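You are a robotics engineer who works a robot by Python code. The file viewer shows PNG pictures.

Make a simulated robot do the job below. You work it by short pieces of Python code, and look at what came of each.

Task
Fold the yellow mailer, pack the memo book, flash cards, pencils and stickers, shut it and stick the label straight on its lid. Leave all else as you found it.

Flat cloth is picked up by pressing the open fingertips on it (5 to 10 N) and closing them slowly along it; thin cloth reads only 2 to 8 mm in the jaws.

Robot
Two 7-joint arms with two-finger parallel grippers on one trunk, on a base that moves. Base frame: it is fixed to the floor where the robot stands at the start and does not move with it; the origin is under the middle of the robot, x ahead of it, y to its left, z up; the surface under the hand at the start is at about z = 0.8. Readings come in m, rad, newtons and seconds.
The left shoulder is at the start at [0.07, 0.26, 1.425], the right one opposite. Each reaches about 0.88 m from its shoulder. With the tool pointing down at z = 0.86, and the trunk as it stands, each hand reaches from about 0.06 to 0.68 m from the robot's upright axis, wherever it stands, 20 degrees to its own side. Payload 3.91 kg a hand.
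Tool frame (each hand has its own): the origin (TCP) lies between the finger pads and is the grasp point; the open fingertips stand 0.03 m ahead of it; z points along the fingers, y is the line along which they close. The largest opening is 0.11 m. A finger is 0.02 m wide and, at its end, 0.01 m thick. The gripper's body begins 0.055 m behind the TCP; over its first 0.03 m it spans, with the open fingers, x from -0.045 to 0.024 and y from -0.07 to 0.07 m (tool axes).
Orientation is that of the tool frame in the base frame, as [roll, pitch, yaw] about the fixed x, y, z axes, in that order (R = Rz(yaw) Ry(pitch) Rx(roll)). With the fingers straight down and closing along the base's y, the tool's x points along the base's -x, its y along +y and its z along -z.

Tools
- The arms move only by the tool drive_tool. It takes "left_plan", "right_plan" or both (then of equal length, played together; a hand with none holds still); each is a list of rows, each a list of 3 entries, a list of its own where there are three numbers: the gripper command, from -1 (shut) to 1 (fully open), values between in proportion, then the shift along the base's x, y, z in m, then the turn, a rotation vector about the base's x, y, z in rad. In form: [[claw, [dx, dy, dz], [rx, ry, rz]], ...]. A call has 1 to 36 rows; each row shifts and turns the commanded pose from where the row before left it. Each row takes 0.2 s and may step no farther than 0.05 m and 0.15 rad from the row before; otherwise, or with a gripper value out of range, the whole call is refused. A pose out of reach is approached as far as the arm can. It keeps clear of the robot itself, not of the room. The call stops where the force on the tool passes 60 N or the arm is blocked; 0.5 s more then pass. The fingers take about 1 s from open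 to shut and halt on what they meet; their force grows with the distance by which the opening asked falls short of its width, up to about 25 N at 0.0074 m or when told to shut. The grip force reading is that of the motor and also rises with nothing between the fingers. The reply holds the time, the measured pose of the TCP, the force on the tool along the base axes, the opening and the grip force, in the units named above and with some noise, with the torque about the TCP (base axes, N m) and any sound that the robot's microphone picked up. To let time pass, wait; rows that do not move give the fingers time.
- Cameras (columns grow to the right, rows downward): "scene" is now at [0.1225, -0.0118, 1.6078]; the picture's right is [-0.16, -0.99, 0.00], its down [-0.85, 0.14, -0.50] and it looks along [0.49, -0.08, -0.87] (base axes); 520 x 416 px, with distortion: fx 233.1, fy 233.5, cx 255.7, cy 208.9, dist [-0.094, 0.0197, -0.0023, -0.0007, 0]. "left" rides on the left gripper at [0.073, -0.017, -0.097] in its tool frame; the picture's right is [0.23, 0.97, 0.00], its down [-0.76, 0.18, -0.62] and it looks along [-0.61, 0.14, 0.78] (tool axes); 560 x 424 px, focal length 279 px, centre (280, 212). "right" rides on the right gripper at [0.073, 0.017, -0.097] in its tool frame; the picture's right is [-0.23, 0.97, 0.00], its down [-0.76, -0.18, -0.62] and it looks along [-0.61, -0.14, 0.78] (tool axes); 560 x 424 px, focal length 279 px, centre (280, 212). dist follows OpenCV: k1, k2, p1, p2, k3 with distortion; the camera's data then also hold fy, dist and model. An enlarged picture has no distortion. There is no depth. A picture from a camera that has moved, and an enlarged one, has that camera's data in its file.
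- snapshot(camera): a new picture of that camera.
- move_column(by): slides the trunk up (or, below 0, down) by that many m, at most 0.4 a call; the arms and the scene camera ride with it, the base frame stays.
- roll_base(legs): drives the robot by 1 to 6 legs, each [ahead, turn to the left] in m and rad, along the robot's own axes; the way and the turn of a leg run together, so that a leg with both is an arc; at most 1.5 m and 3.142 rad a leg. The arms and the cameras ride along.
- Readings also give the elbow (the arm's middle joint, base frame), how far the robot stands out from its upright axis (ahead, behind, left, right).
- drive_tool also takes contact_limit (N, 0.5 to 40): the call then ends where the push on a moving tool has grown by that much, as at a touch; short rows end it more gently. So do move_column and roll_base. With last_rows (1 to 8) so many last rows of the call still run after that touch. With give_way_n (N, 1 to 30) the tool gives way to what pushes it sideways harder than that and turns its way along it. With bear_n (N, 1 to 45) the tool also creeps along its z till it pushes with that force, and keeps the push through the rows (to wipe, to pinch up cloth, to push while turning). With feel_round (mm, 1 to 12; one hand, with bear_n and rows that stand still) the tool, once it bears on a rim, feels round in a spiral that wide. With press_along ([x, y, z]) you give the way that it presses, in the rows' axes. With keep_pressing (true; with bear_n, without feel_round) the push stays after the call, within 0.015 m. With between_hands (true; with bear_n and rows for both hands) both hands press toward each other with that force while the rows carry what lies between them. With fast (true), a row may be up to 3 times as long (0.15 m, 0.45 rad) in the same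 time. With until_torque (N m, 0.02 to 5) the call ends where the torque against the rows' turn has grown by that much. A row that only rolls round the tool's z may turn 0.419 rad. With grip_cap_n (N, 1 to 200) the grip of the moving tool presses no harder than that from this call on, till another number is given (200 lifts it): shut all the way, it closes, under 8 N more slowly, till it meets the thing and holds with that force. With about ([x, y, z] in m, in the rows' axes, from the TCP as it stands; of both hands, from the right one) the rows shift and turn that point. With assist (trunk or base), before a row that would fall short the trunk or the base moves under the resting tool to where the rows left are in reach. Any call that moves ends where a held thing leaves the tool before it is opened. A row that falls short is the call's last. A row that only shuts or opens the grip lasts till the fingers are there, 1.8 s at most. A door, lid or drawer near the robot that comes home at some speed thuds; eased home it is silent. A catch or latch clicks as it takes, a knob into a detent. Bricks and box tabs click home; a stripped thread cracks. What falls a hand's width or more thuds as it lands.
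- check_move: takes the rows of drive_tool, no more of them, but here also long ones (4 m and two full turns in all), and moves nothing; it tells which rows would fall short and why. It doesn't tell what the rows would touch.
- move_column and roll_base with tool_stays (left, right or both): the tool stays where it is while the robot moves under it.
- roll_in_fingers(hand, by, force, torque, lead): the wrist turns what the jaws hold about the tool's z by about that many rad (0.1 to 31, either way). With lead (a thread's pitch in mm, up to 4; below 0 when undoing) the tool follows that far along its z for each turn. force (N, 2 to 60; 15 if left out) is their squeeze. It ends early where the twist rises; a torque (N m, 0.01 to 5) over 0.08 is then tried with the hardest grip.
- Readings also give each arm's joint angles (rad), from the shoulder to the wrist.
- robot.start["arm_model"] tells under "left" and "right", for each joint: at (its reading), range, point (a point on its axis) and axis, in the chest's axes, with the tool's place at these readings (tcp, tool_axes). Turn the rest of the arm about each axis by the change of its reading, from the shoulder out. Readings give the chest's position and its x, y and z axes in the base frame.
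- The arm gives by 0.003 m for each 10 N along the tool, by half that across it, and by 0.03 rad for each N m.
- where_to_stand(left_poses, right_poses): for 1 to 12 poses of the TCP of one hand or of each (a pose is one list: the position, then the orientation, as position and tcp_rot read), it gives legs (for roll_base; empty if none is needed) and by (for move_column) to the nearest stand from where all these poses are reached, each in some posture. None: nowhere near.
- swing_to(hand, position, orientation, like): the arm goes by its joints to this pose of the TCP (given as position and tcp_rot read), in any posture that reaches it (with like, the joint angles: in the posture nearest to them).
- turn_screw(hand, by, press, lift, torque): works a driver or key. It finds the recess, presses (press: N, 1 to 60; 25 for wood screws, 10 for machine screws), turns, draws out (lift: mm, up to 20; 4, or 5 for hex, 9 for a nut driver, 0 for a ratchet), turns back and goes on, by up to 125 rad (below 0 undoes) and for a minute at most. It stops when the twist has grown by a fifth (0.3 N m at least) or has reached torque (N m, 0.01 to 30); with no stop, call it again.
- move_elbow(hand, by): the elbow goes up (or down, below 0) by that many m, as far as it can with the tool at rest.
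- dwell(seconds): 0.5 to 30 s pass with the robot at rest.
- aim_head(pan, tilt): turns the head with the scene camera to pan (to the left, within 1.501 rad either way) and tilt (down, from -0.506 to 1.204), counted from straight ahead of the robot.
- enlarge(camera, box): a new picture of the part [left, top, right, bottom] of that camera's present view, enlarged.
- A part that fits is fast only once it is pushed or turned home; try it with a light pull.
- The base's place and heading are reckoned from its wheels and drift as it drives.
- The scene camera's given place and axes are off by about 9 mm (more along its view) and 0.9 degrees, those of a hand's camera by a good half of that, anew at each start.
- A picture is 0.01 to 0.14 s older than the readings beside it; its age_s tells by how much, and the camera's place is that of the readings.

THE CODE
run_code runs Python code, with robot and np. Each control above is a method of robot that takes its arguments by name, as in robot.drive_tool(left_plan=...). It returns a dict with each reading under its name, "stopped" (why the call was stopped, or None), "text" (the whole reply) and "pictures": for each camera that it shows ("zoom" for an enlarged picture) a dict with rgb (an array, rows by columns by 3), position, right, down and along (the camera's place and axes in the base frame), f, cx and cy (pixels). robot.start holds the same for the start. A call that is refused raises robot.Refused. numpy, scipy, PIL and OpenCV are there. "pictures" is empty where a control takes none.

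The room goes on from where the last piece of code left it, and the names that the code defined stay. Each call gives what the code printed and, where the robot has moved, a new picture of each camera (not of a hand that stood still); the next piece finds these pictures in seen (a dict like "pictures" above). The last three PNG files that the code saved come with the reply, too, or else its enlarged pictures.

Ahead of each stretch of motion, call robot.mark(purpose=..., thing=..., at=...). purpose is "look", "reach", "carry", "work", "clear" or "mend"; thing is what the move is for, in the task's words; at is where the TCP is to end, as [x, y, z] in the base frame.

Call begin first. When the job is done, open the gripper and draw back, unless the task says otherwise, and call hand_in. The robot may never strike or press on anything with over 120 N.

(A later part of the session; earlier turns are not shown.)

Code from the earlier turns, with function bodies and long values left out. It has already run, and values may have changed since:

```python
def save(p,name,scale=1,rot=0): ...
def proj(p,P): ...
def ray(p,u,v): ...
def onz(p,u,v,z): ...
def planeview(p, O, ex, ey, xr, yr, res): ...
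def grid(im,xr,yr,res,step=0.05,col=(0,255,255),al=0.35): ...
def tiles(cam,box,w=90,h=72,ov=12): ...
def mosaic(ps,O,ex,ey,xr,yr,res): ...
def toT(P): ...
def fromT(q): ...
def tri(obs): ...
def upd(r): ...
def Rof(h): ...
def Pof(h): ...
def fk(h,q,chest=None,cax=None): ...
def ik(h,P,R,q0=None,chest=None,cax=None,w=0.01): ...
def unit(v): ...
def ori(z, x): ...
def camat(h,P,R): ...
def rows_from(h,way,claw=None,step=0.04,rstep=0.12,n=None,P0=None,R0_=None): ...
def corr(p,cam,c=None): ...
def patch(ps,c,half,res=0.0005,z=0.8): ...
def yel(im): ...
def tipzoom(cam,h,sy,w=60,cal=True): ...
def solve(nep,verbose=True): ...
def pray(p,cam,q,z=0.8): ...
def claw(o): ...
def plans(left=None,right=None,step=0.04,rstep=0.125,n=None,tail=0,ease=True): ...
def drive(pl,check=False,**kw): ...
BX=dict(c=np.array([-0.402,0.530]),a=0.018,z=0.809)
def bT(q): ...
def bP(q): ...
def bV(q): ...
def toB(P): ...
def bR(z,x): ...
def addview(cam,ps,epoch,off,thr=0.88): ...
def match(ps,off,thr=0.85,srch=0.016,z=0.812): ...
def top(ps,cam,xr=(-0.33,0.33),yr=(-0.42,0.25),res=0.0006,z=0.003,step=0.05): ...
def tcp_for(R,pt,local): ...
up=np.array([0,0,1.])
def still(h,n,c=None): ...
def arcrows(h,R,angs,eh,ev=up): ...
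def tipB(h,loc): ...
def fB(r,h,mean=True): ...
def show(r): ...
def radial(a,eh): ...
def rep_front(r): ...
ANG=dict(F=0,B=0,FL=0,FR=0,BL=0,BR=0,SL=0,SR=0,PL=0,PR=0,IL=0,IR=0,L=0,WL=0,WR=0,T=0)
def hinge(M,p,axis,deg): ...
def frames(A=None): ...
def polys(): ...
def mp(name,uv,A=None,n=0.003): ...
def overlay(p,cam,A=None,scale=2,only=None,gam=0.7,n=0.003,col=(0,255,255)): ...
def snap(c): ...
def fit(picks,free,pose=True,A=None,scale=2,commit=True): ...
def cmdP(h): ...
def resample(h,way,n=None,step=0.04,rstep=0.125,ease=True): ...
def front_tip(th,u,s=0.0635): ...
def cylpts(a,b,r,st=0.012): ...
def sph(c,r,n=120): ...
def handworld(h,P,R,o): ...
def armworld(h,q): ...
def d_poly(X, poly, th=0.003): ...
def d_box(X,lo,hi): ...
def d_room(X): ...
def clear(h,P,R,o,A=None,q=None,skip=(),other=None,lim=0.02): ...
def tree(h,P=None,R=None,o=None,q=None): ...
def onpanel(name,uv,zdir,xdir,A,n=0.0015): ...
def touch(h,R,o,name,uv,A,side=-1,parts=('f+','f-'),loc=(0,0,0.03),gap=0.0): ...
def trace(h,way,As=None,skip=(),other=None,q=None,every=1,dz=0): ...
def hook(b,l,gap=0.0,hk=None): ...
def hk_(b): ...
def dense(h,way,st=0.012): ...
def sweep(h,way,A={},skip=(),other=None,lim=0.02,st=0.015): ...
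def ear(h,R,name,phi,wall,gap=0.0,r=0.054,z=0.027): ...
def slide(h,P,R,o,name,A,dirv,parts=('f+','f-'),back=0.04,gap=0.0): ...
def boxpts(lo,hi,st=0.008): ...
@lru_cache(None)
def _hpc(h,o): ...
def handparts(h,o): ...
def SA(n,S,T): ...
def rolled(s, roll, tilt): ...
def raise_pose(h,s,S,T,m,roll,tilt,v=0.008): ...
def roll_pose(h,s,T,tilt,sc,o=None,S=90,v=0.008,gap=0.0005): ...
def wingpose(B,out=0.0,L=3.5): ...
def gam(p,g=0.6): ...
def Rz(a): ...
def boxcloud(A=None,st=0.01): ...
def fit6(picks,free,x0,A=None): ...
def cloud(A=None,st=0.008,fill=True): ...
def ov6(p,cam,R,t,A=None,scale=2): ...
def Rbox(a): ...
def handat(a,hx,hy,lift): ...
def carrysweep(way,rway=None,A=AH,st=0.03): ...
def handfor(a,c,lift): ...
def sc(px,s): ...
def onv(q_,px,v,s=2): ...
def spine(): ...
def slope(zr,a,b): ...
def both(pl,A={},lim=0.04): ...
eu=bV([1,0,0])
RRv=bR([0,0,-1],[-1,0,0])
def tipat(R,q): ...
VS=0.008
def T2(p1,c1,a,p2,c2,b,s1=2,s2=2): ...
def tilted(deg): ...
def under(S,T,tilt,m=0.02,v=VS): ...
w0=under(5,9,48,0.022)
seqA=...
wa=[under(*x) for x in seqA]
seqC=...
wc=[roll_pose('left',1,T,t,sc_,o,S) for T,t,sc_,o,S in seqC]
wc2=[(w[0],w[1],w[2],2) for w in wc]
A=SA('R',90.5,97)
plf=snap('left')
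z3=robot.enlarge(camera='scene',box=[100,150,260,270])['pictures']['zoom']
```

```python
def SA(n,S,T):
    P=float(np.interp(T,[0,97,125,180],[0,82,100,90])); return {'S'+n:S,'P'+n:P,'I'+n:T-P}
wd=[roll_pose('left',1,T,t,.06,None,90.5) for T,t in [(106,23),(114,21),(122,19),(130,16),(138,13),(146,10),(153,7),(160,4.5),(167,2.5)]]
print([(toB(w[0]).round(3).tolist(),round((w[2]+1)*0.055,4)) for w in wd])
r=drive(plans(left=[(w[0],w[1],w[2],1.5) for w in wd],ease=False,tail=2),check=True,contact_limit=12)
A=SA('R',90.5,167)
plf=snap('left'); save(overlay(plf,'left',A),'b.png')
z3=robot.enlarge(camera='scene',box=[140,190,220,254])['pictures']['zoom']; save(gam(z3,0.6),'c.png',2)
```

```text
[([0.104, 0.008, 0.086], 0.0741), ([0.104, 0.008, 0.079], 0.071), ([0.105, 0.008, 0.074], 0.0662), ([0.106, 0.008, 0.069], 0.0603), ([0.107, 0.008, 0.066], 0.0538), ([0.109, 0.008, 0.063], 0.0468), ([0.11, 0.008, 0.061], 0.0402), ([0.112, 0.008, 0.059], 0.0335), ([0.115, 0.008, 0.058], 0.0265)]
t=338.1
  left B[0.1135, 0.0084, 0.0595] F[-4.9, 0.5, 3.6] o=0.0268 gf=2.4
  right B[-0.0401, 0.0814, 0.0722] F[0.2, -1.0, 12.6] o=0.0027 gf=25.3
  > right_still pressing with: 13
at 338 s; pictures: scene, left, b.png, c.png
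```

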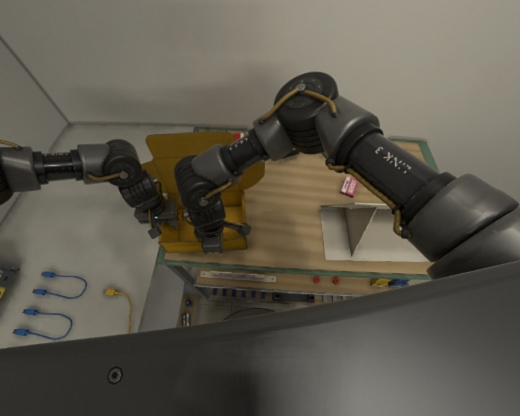

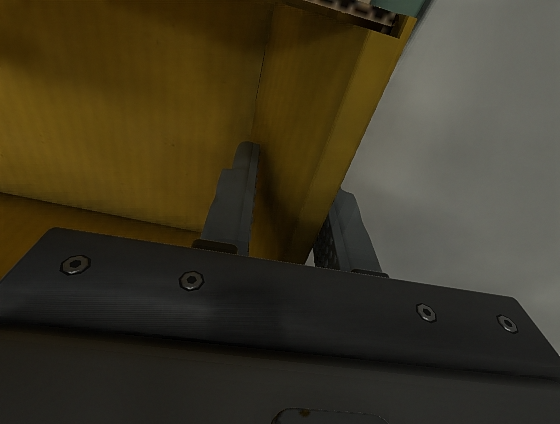

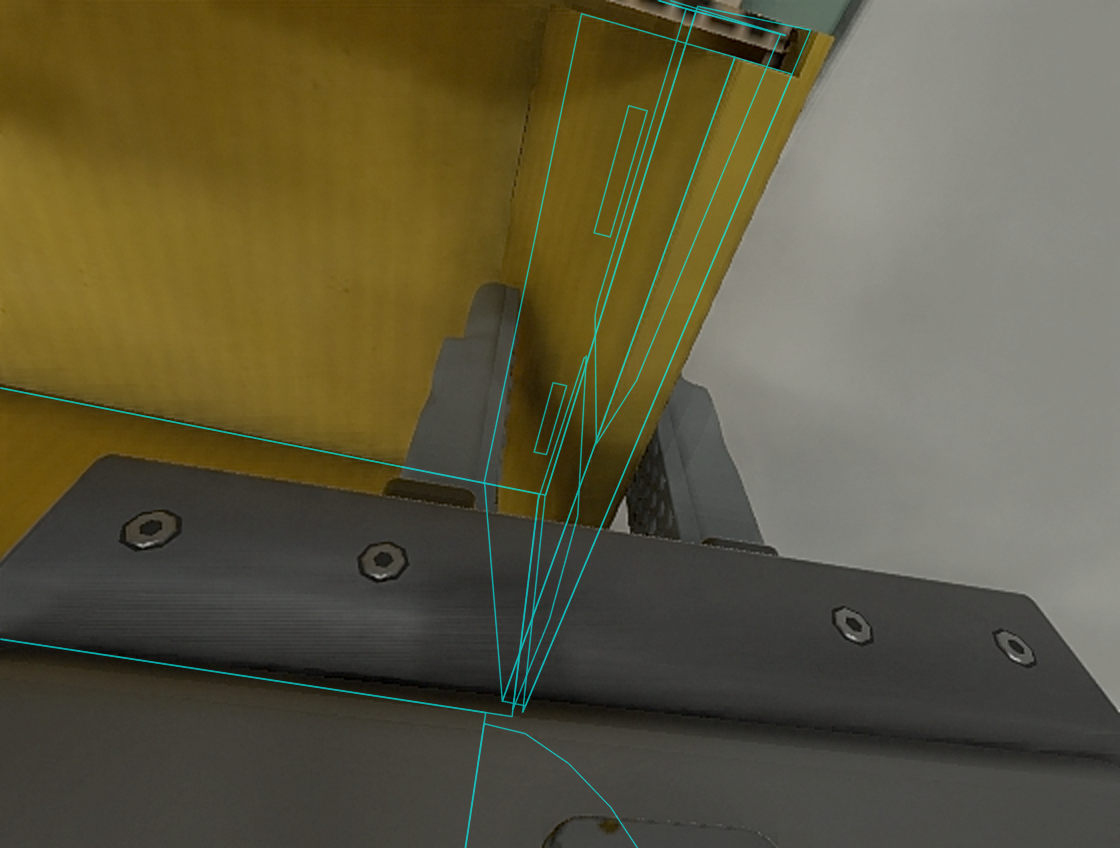

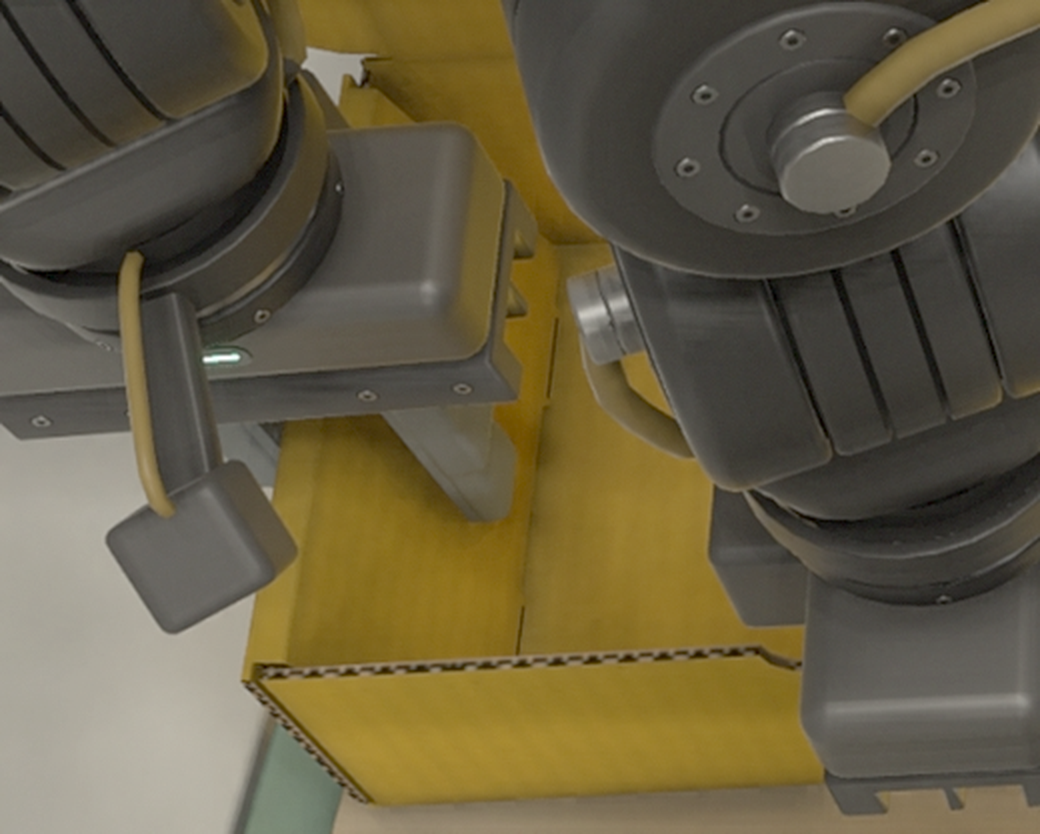

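```python
R0=rolled(1,90,0)
r=drive(plans(left=[(bP([0.1175,VS,0.058]),rolled(1,90,1),claw(0.016),2),(bP([0.120,VS,0.058]),R0,claw(0.004),3)],ease=False,tail=4))
plf=snap('left'); save(gam(plf,0.6),'b.png',2)
z3=robot.enlarge(camera='scene',box=[140,190,220,254])['pictures']['zoom']; save(gam(z3,0.6),'c.png',2)
zl=robot.enlarge(camera='left',box=[260,0,430,130])['pictures']['zoom']; save(gam(zl,0.55),'a.png',2)
```

```text
t=340.1
  left B[0.115, 0.0087, 0.0591] F[-10.8, 3.8, 7.0] o=0.0240 gf=23.6
  right B[-0.039, 0.0815, 0.0729] F[3.1, -1.2, 14.3] o=0.0027 gf=25.2
  > right_still pressing with: 13
at 340 s; pictures: scene, left, b.png, c.png, a.png
```

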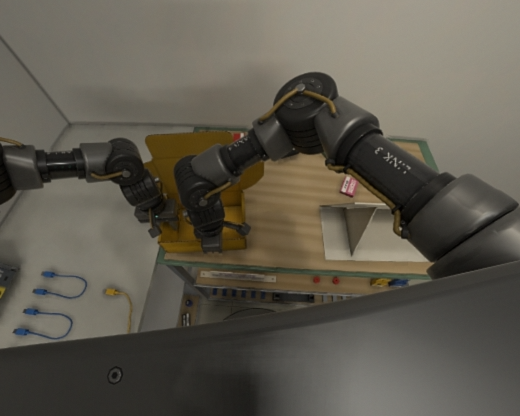

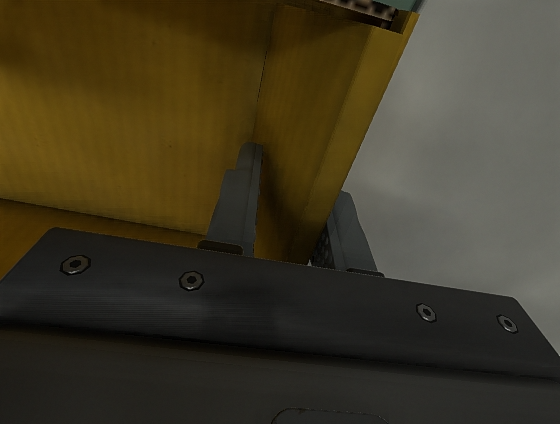

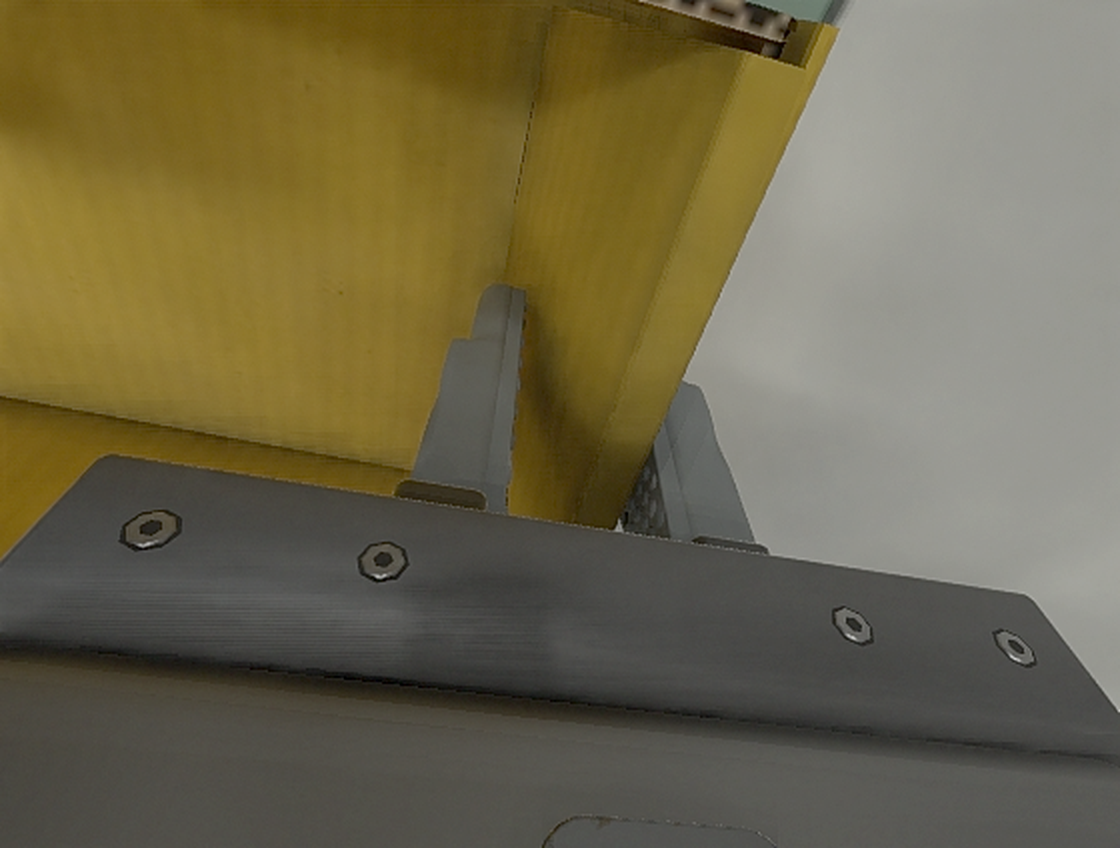

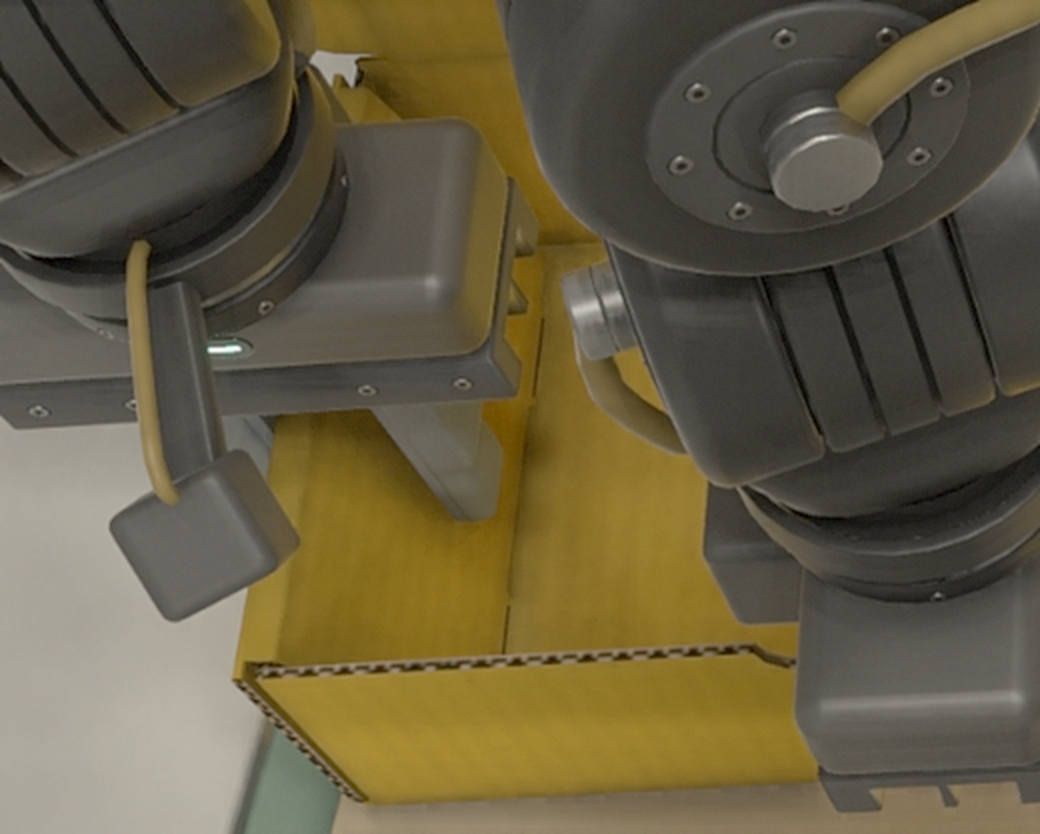

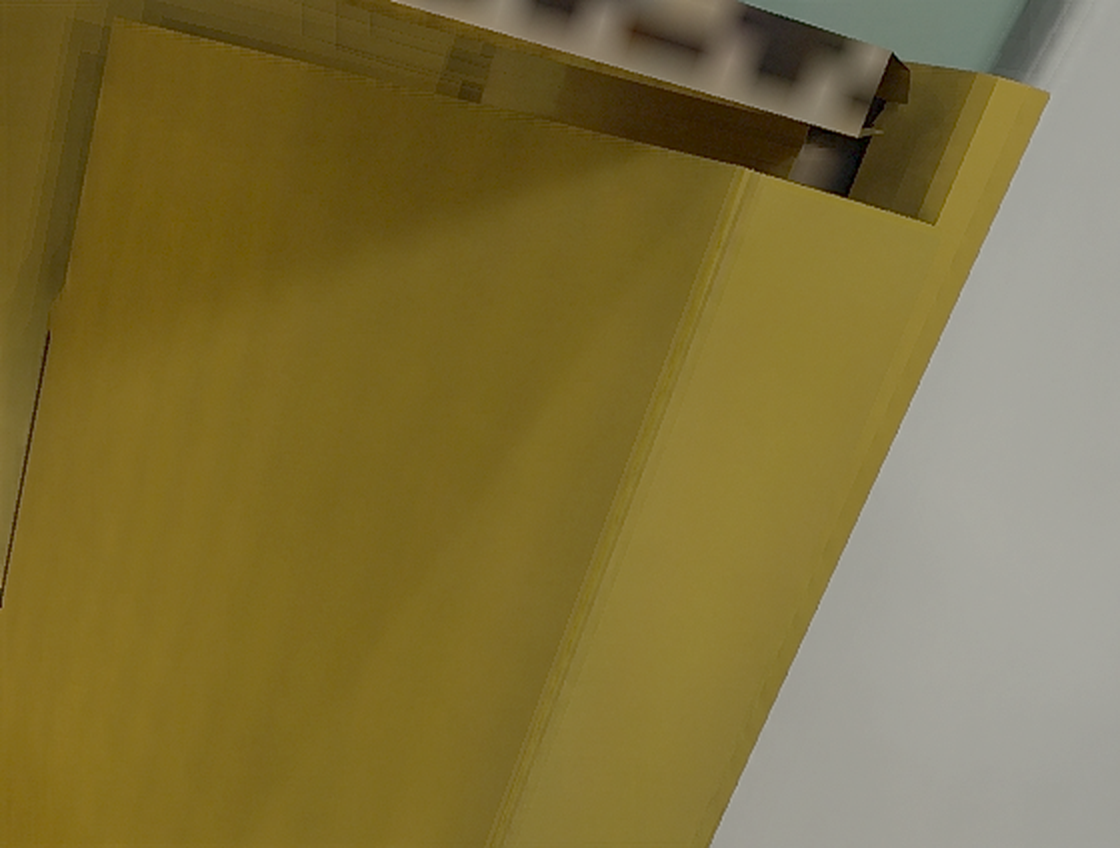

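```python
robot.mark(purpose='mend',thing='second side wall of the yellow mailer',at=bP([0.120,VS,0.045]).tolist())
r=drive(plans(left=[(bP([0.112,VS,0.059]),R0,claw(0.04),2)],ease=False,tail=2))
r=drive(plans(left=[(bP([0.1115,VS,0.039]),R0,claw(0.04),2)],ease=False))
r=drive(plans(left=[(bP([0.1125,VS,0.0395]),R0,claw(0.022),2),(bP([0.117,VS,0.043]),R0,claw(0.008),3),(bP([0.120,VS,0.044]),R0,claw(0.003),2)],ease=False,tail=4))
plf=snap('left'); save(gam(plf,0.6),'b.png',2)
z3=robot.enlarge(camera='scene',box=[140,190,220,254])['pictures']['zoom']; save(gam(z3,0.6),'c.png',2)
```

```text
t=341.0
  left B[0.1177, 0.0082, 0.0586] F[-1.4, -0.1, 0.7] o=0.0402 gf=1.0
  right B[-0.0388, 0.0814, 0.0729] F[2.7, -1.1, 12.2] o=0.0027 gf=25.8
  > right_still pressing with: 13
t=341.8
  left B[0.1128, 0.0076, 0.0376] F[-1.8, -0.0, 0.8] o=0.0400 gf=0.5
  right B[-0.0389, 0.0814, 0.0729] F[1.8, -1.0, 12.2] o=0.0027 gf=25.5
  > right_still pressing with: 13
t=344.0
  left B[0.1176, 0.0072, 0.0426] F[2.9, -1.4, -6.4] o=0.0089 gf=20.6
  right B[-0.0409, 0.0809, 0.0723] F[-3.5, 1.7, 14.1] o=0.0027 gf=24.8
  > right_still pressing with: 13
at 344 s; pictures: scene, left, b.png, c.png
```

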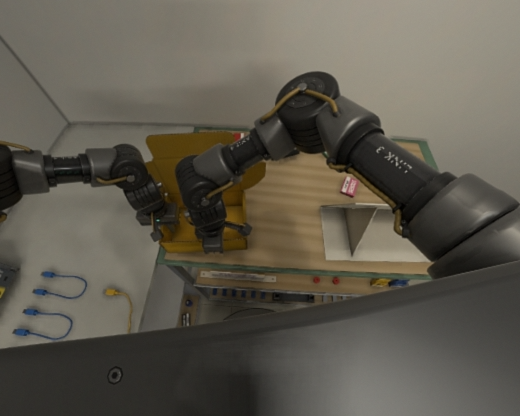

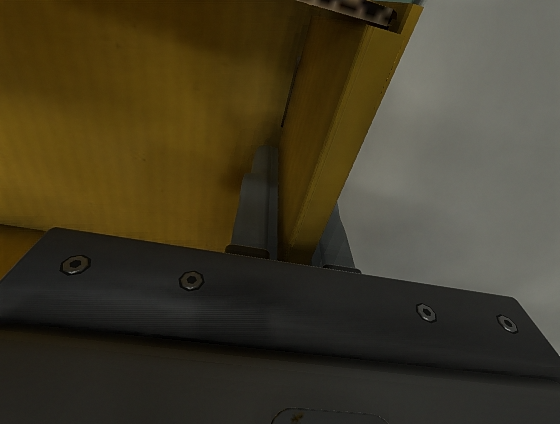

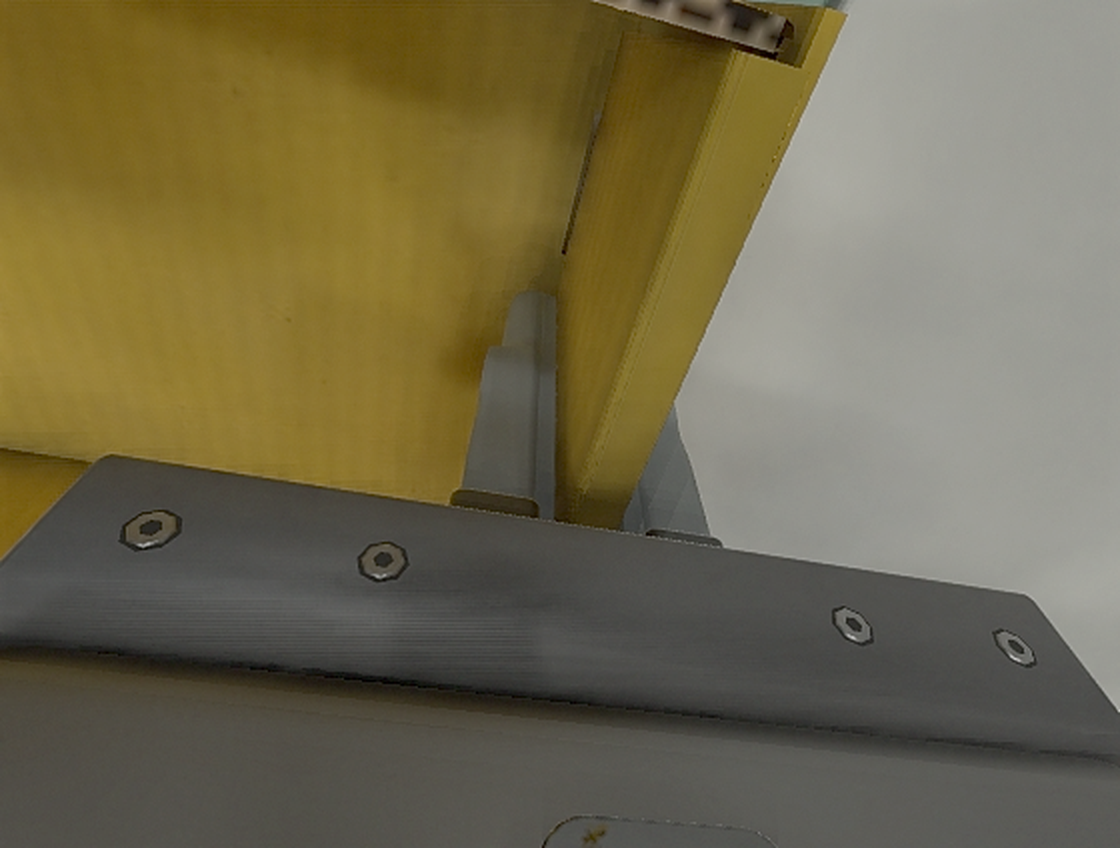

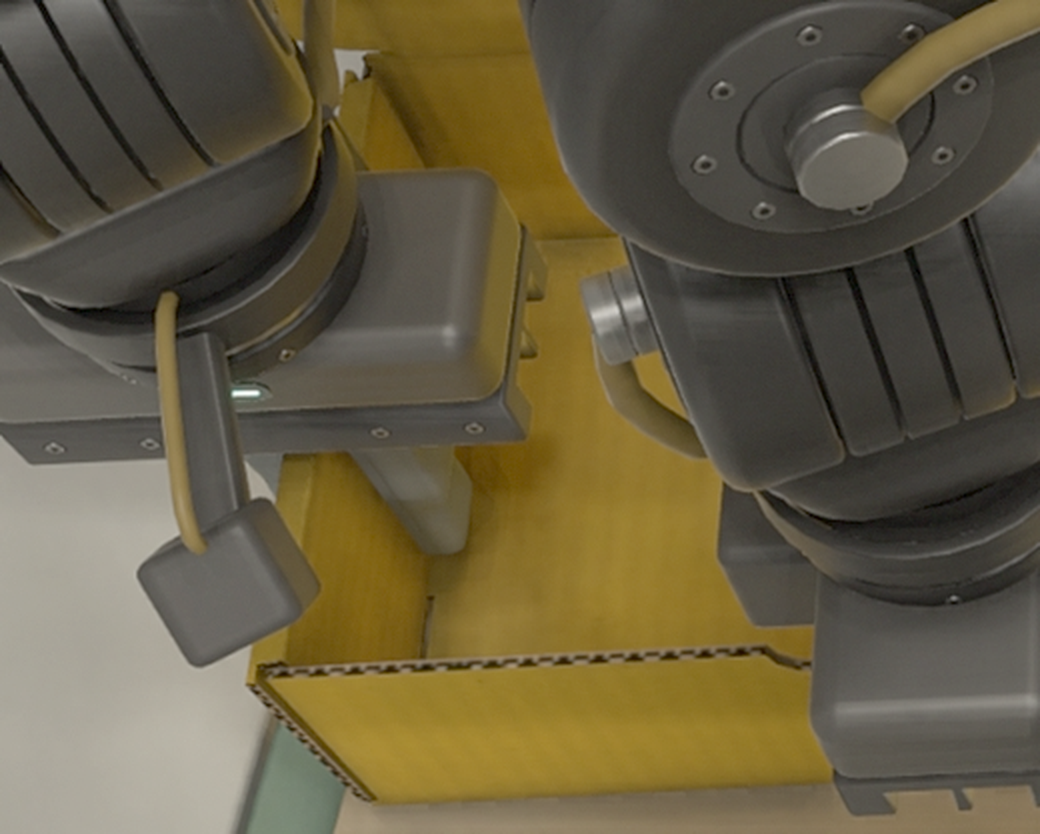

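```python
zl=robot.enlarge(camera='left',box=[260,45,330,135])['pictures']['zoom']; save(gam(zl,0.5),'a.png',2)
z3=robot.enlarge(camera='scene',box=[155,228,185,252])['pictures']['zoom']; save(gam(z3,0.6),'c.png',2)
z4=robot.enlarge(camera='scene',box=[160,190,180,206])['pictures']['zoom']; save(gam(z4,0.6),'b.png',1.5)
```

```text
at 344 s; pictures: a.png, c.png, b.png
```

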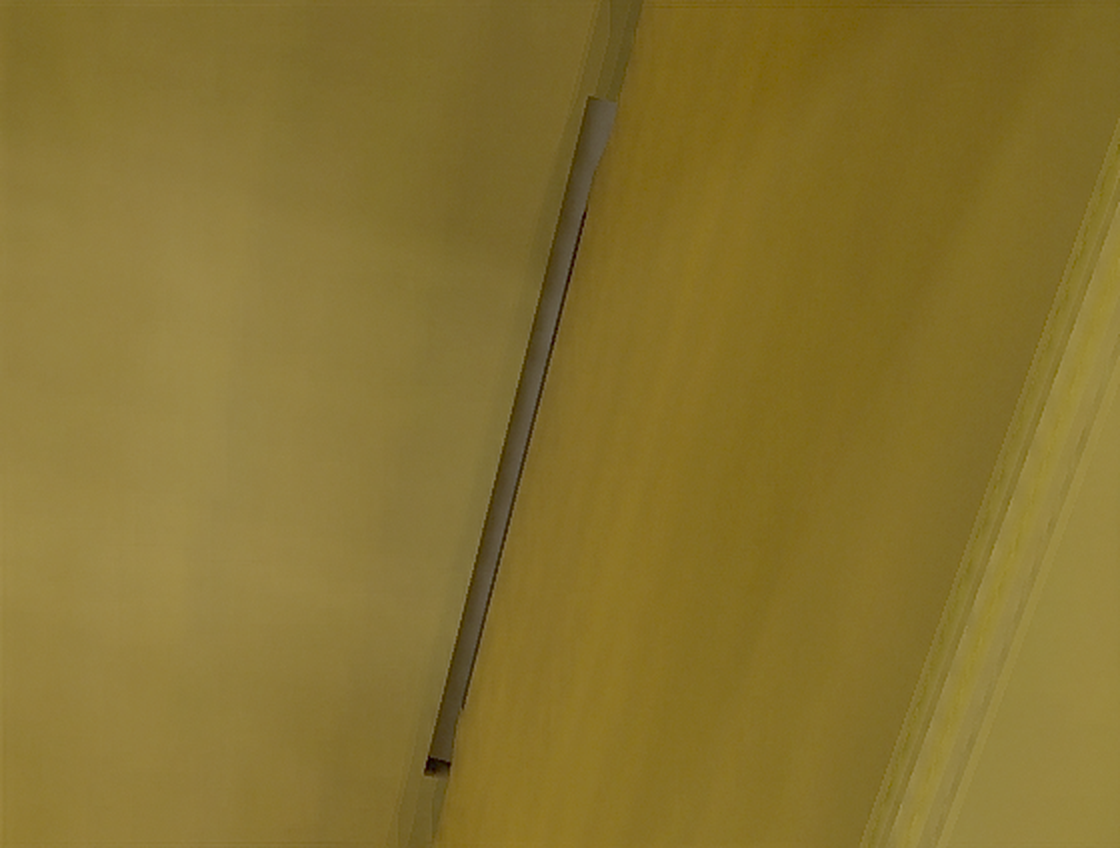

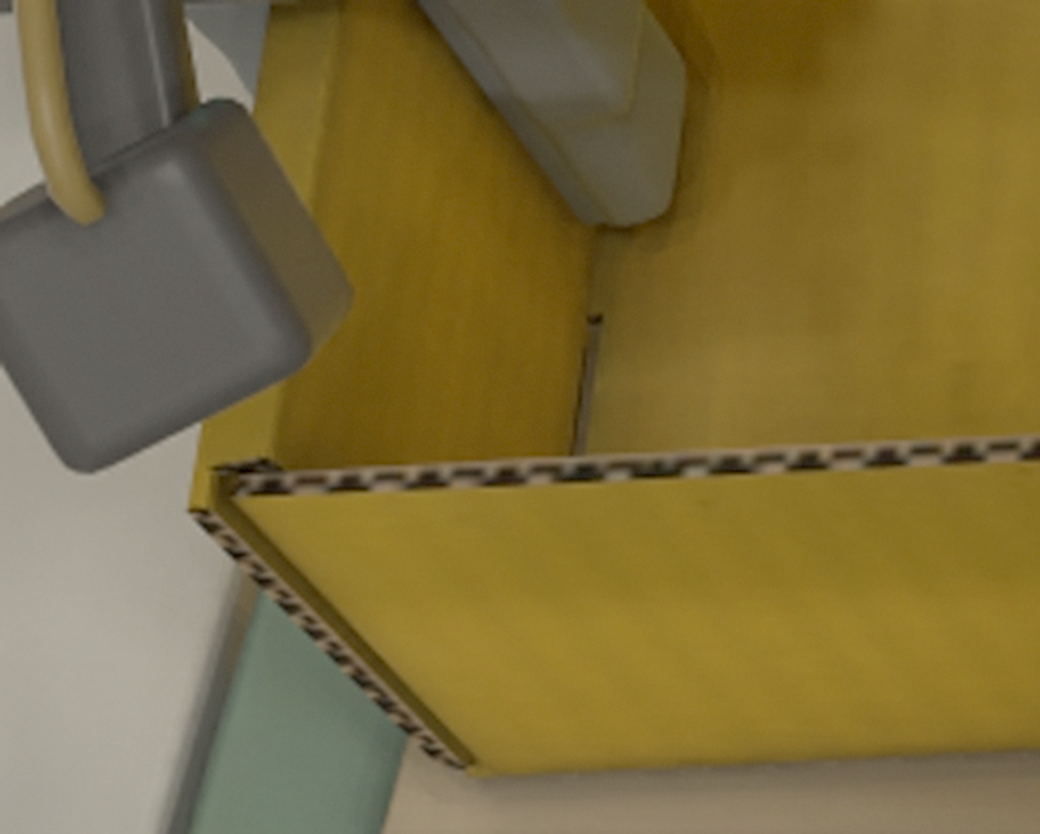

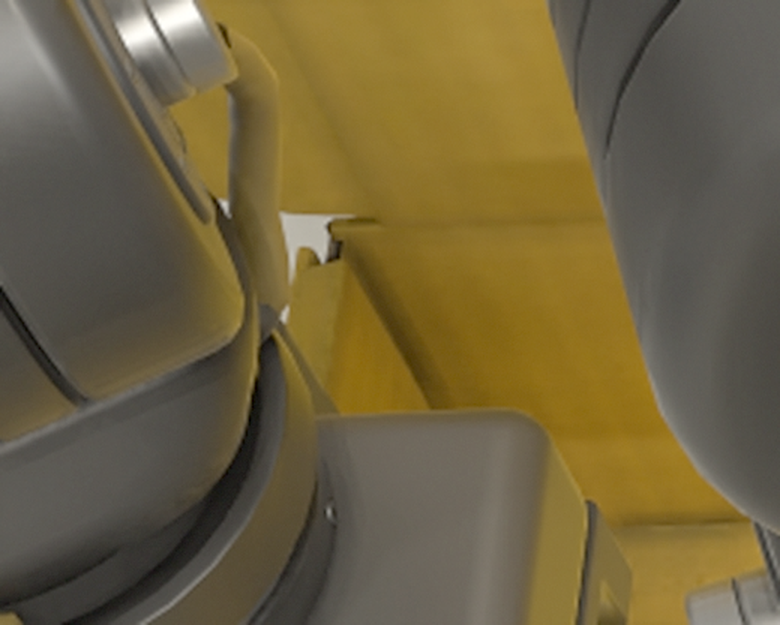

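```python
robot.mark(purpose='work',thing='second side wall of the yellow mailer',at=bP([0.119,VS,0.037]).tolist())
r=drive(plans(left=[(bP([0.119,VS,0.041]),R0,claw(0.006),2),(bP([0.119,VS,0.0365]),R0,claw(0.0075),3)],ease=False,tail=3))
zl=robot.enlarge(camera='left',box=[260,45,330,135])['pictures']['zoom']; save(gam(zl,0.5),'a.png',2)
z3=robot.enlarge(camera='scene',box=[155,228,185,252])['pictures']['zoom']; save(gam(z3,0.6),'c.png',2)
```

```text
t=345.7
  left B[0.1182, 0.008, 0.0408] F[2.1, 0.1, 5.7] o=0.0096 gf=8.7
  right B[-0.0407, 0.0808, 0.0721] F[-1.7, -1.2, 13.1] o=0.0027 gf=25.5
  > right_still pressing with: 13
at 346 s; pictures: scene, a.png, c.png
```

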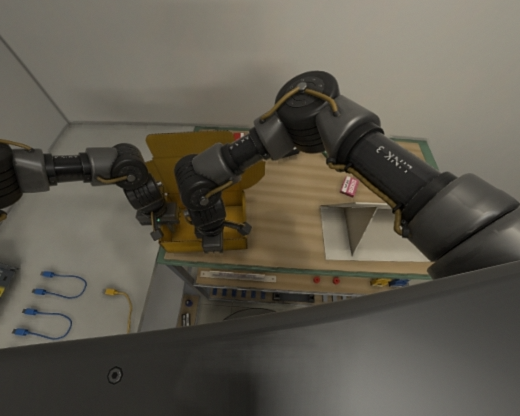

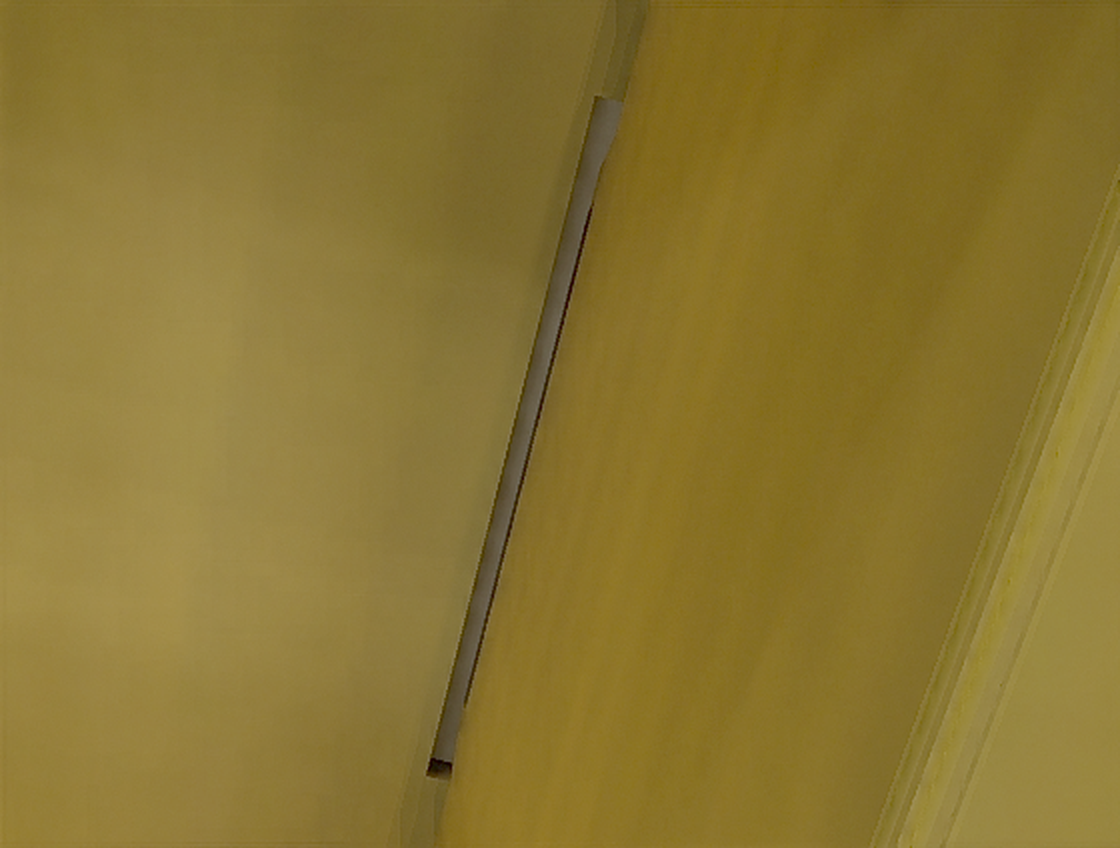

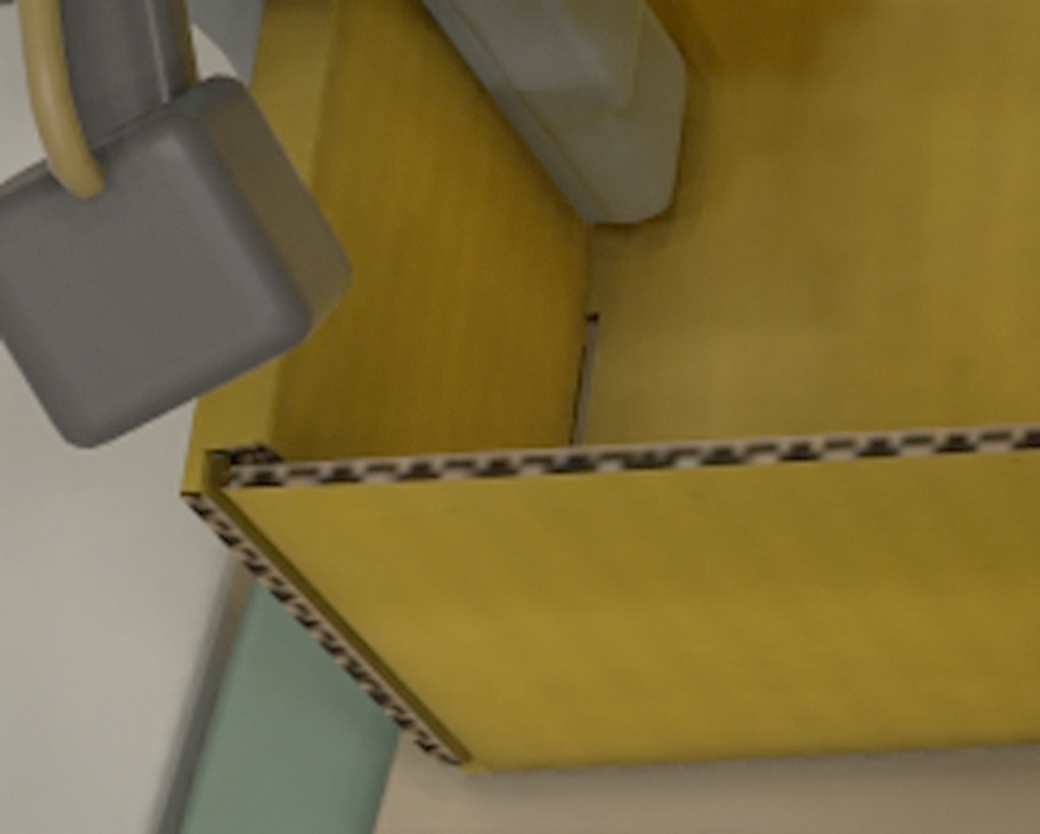

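```python
r=drive(plans(left=[(bP([0.119,VS,0.041]),R0,claw(0.026),2)],ease=False,tail=3))
zl=robot.enlarge(camera='left',box=[240,35,330,145])['pictures']['zoom']; save(gam(zl,0.5),'a.png',2)
z3=robot.enlarge(camera='scene',box=[155,228,185,252])['pictures']['zoom']; save(gam(z3,0.6),'c.png',2)
```

```text
t=346.9
  left B[0.1204, 0.0098, 0.0396] F[-0.0, 0.1, 0.1] o=0.0263 gf=0.0
  right B[-0.0407, 0.0808, 0.0721] F[-1.9, -0.5, 13.1] o=0.0027 gf=25.0
  > right_still pressing with: 13
at 347 s; pictures: scene, left, a.png, c.png
```

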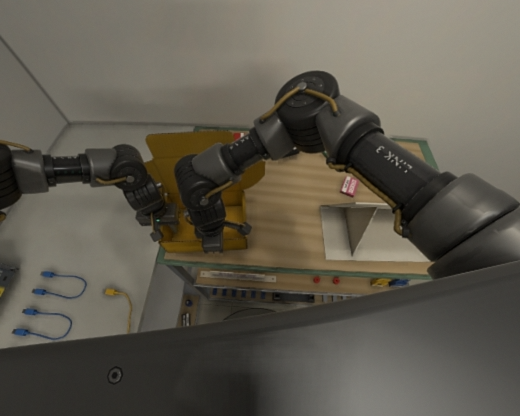

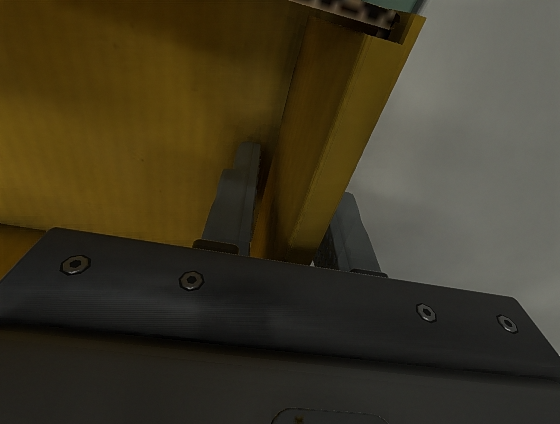

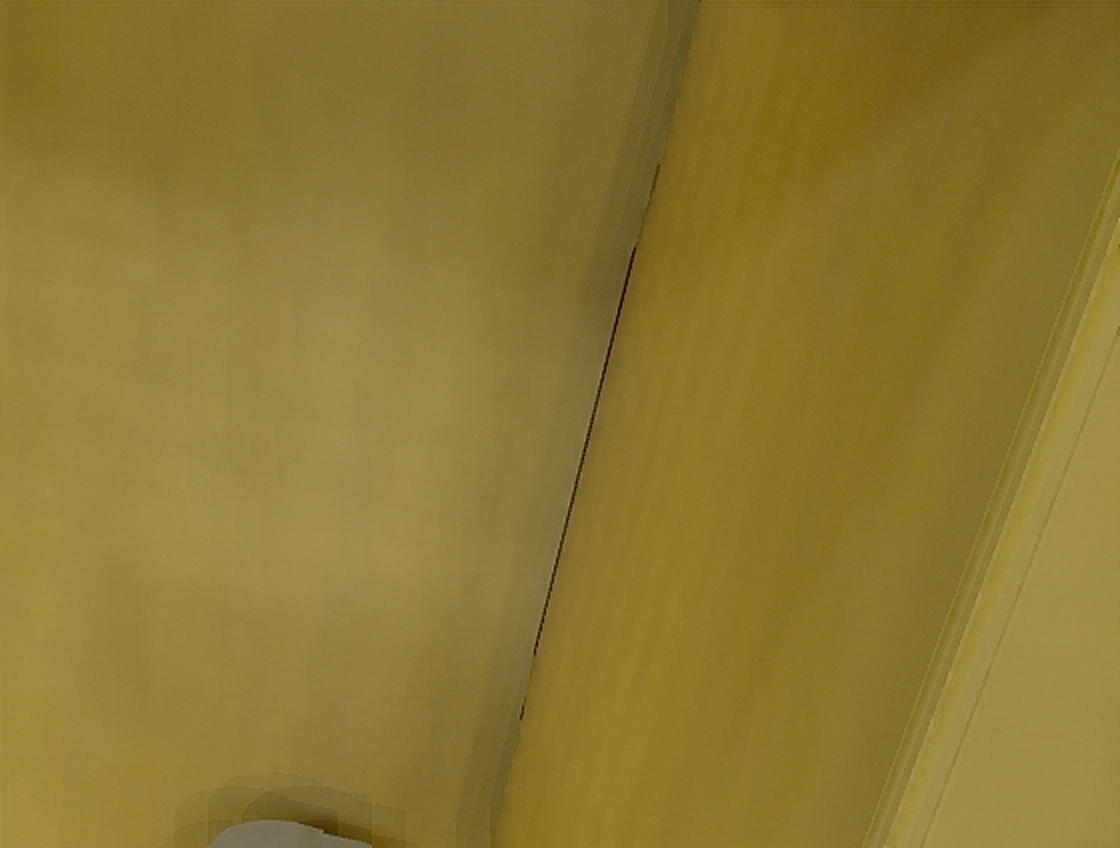

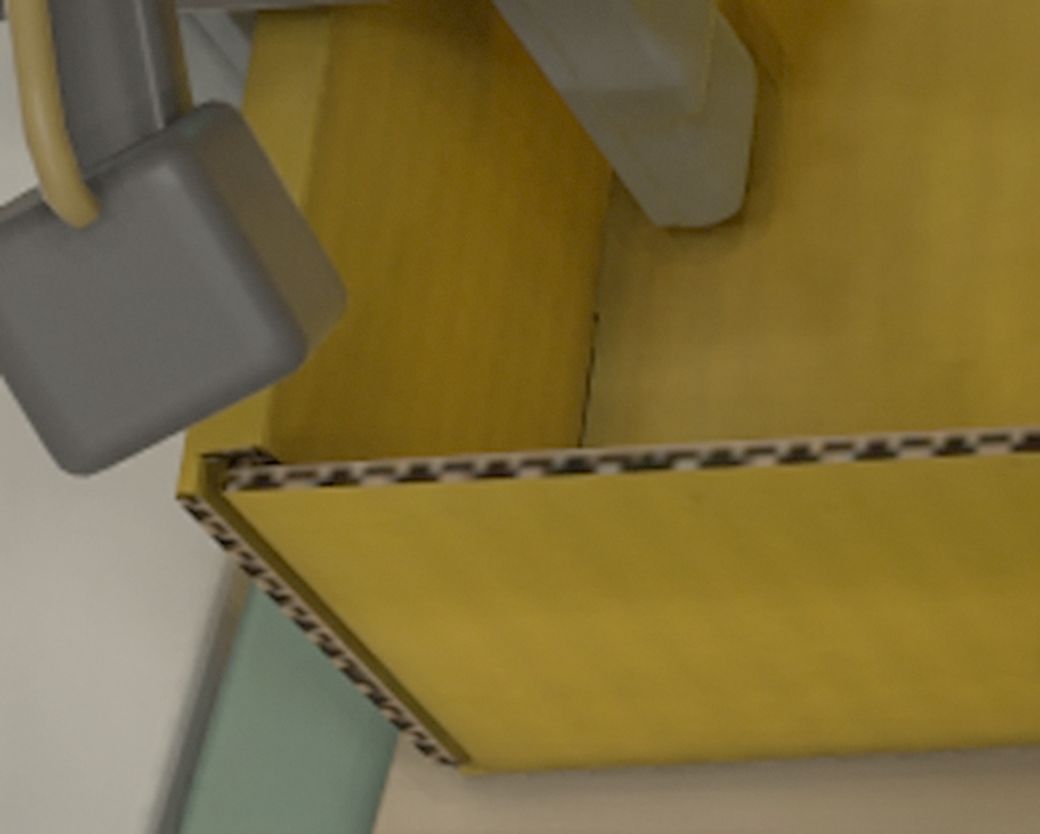

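```python
ANG.update(SR=90,PR=90,IR=90)
robot.mark(purpose='clear',thing='front wall of the yellow mailer',at=bP([-0.04,0.075,0.14]).tolist())
r=drive({'right_plan':[[claw(0.03),[0,0,0.003],[0,0,0]]]+still('right',3,claw(0.05))})
r=drive(plans(right=[(bP([-0.04,0.081,0.115]),RRv,claw(0.06)),(bP([-0.04,0.06,0.145]),RRv,claw(0.07))]))
pr=snap('right'); save(overlay(pr,'right',{'F':85}),'a.png')
uv,_=proj(corr(pr,'right'),bP(np.array([[0.115,0.042,0.003],[0.115,-0.042,0.003]]))); print(uv)
u,v=uv[0]; zr=robot.enlarge(camera='right',box=[int(u-35),int(v-26),int(u+35),int(v+27)])['pictures']['zoom']; save(gam(zr,0.5),'b.png',2)
```

```text
t=348.2
  left B[0.1196, 0.0076, 0.0394] F[0.0, 0.0, 0.0] o=0.0263 gf=0.0
  right B[-0.0398, 0.0802, 0.0694] F[-0.2, 0.3, -0.1] o=0.0507 gf=0.2
t=349.5
  left B[0.1197, 0.0077, 0.0392] F[-0.2, -0.3, -0.1] o=0.0263 gf=0.0
  right B[-0.0408, 0.0611, 0.1444] F[-0.4, 0.0, -0.5] o=0.0698 gf=0.0
[[291.472 234.875]
 [226.506 245.983]]
at 349 s; pictures: scene, right, a.png, b.png
```

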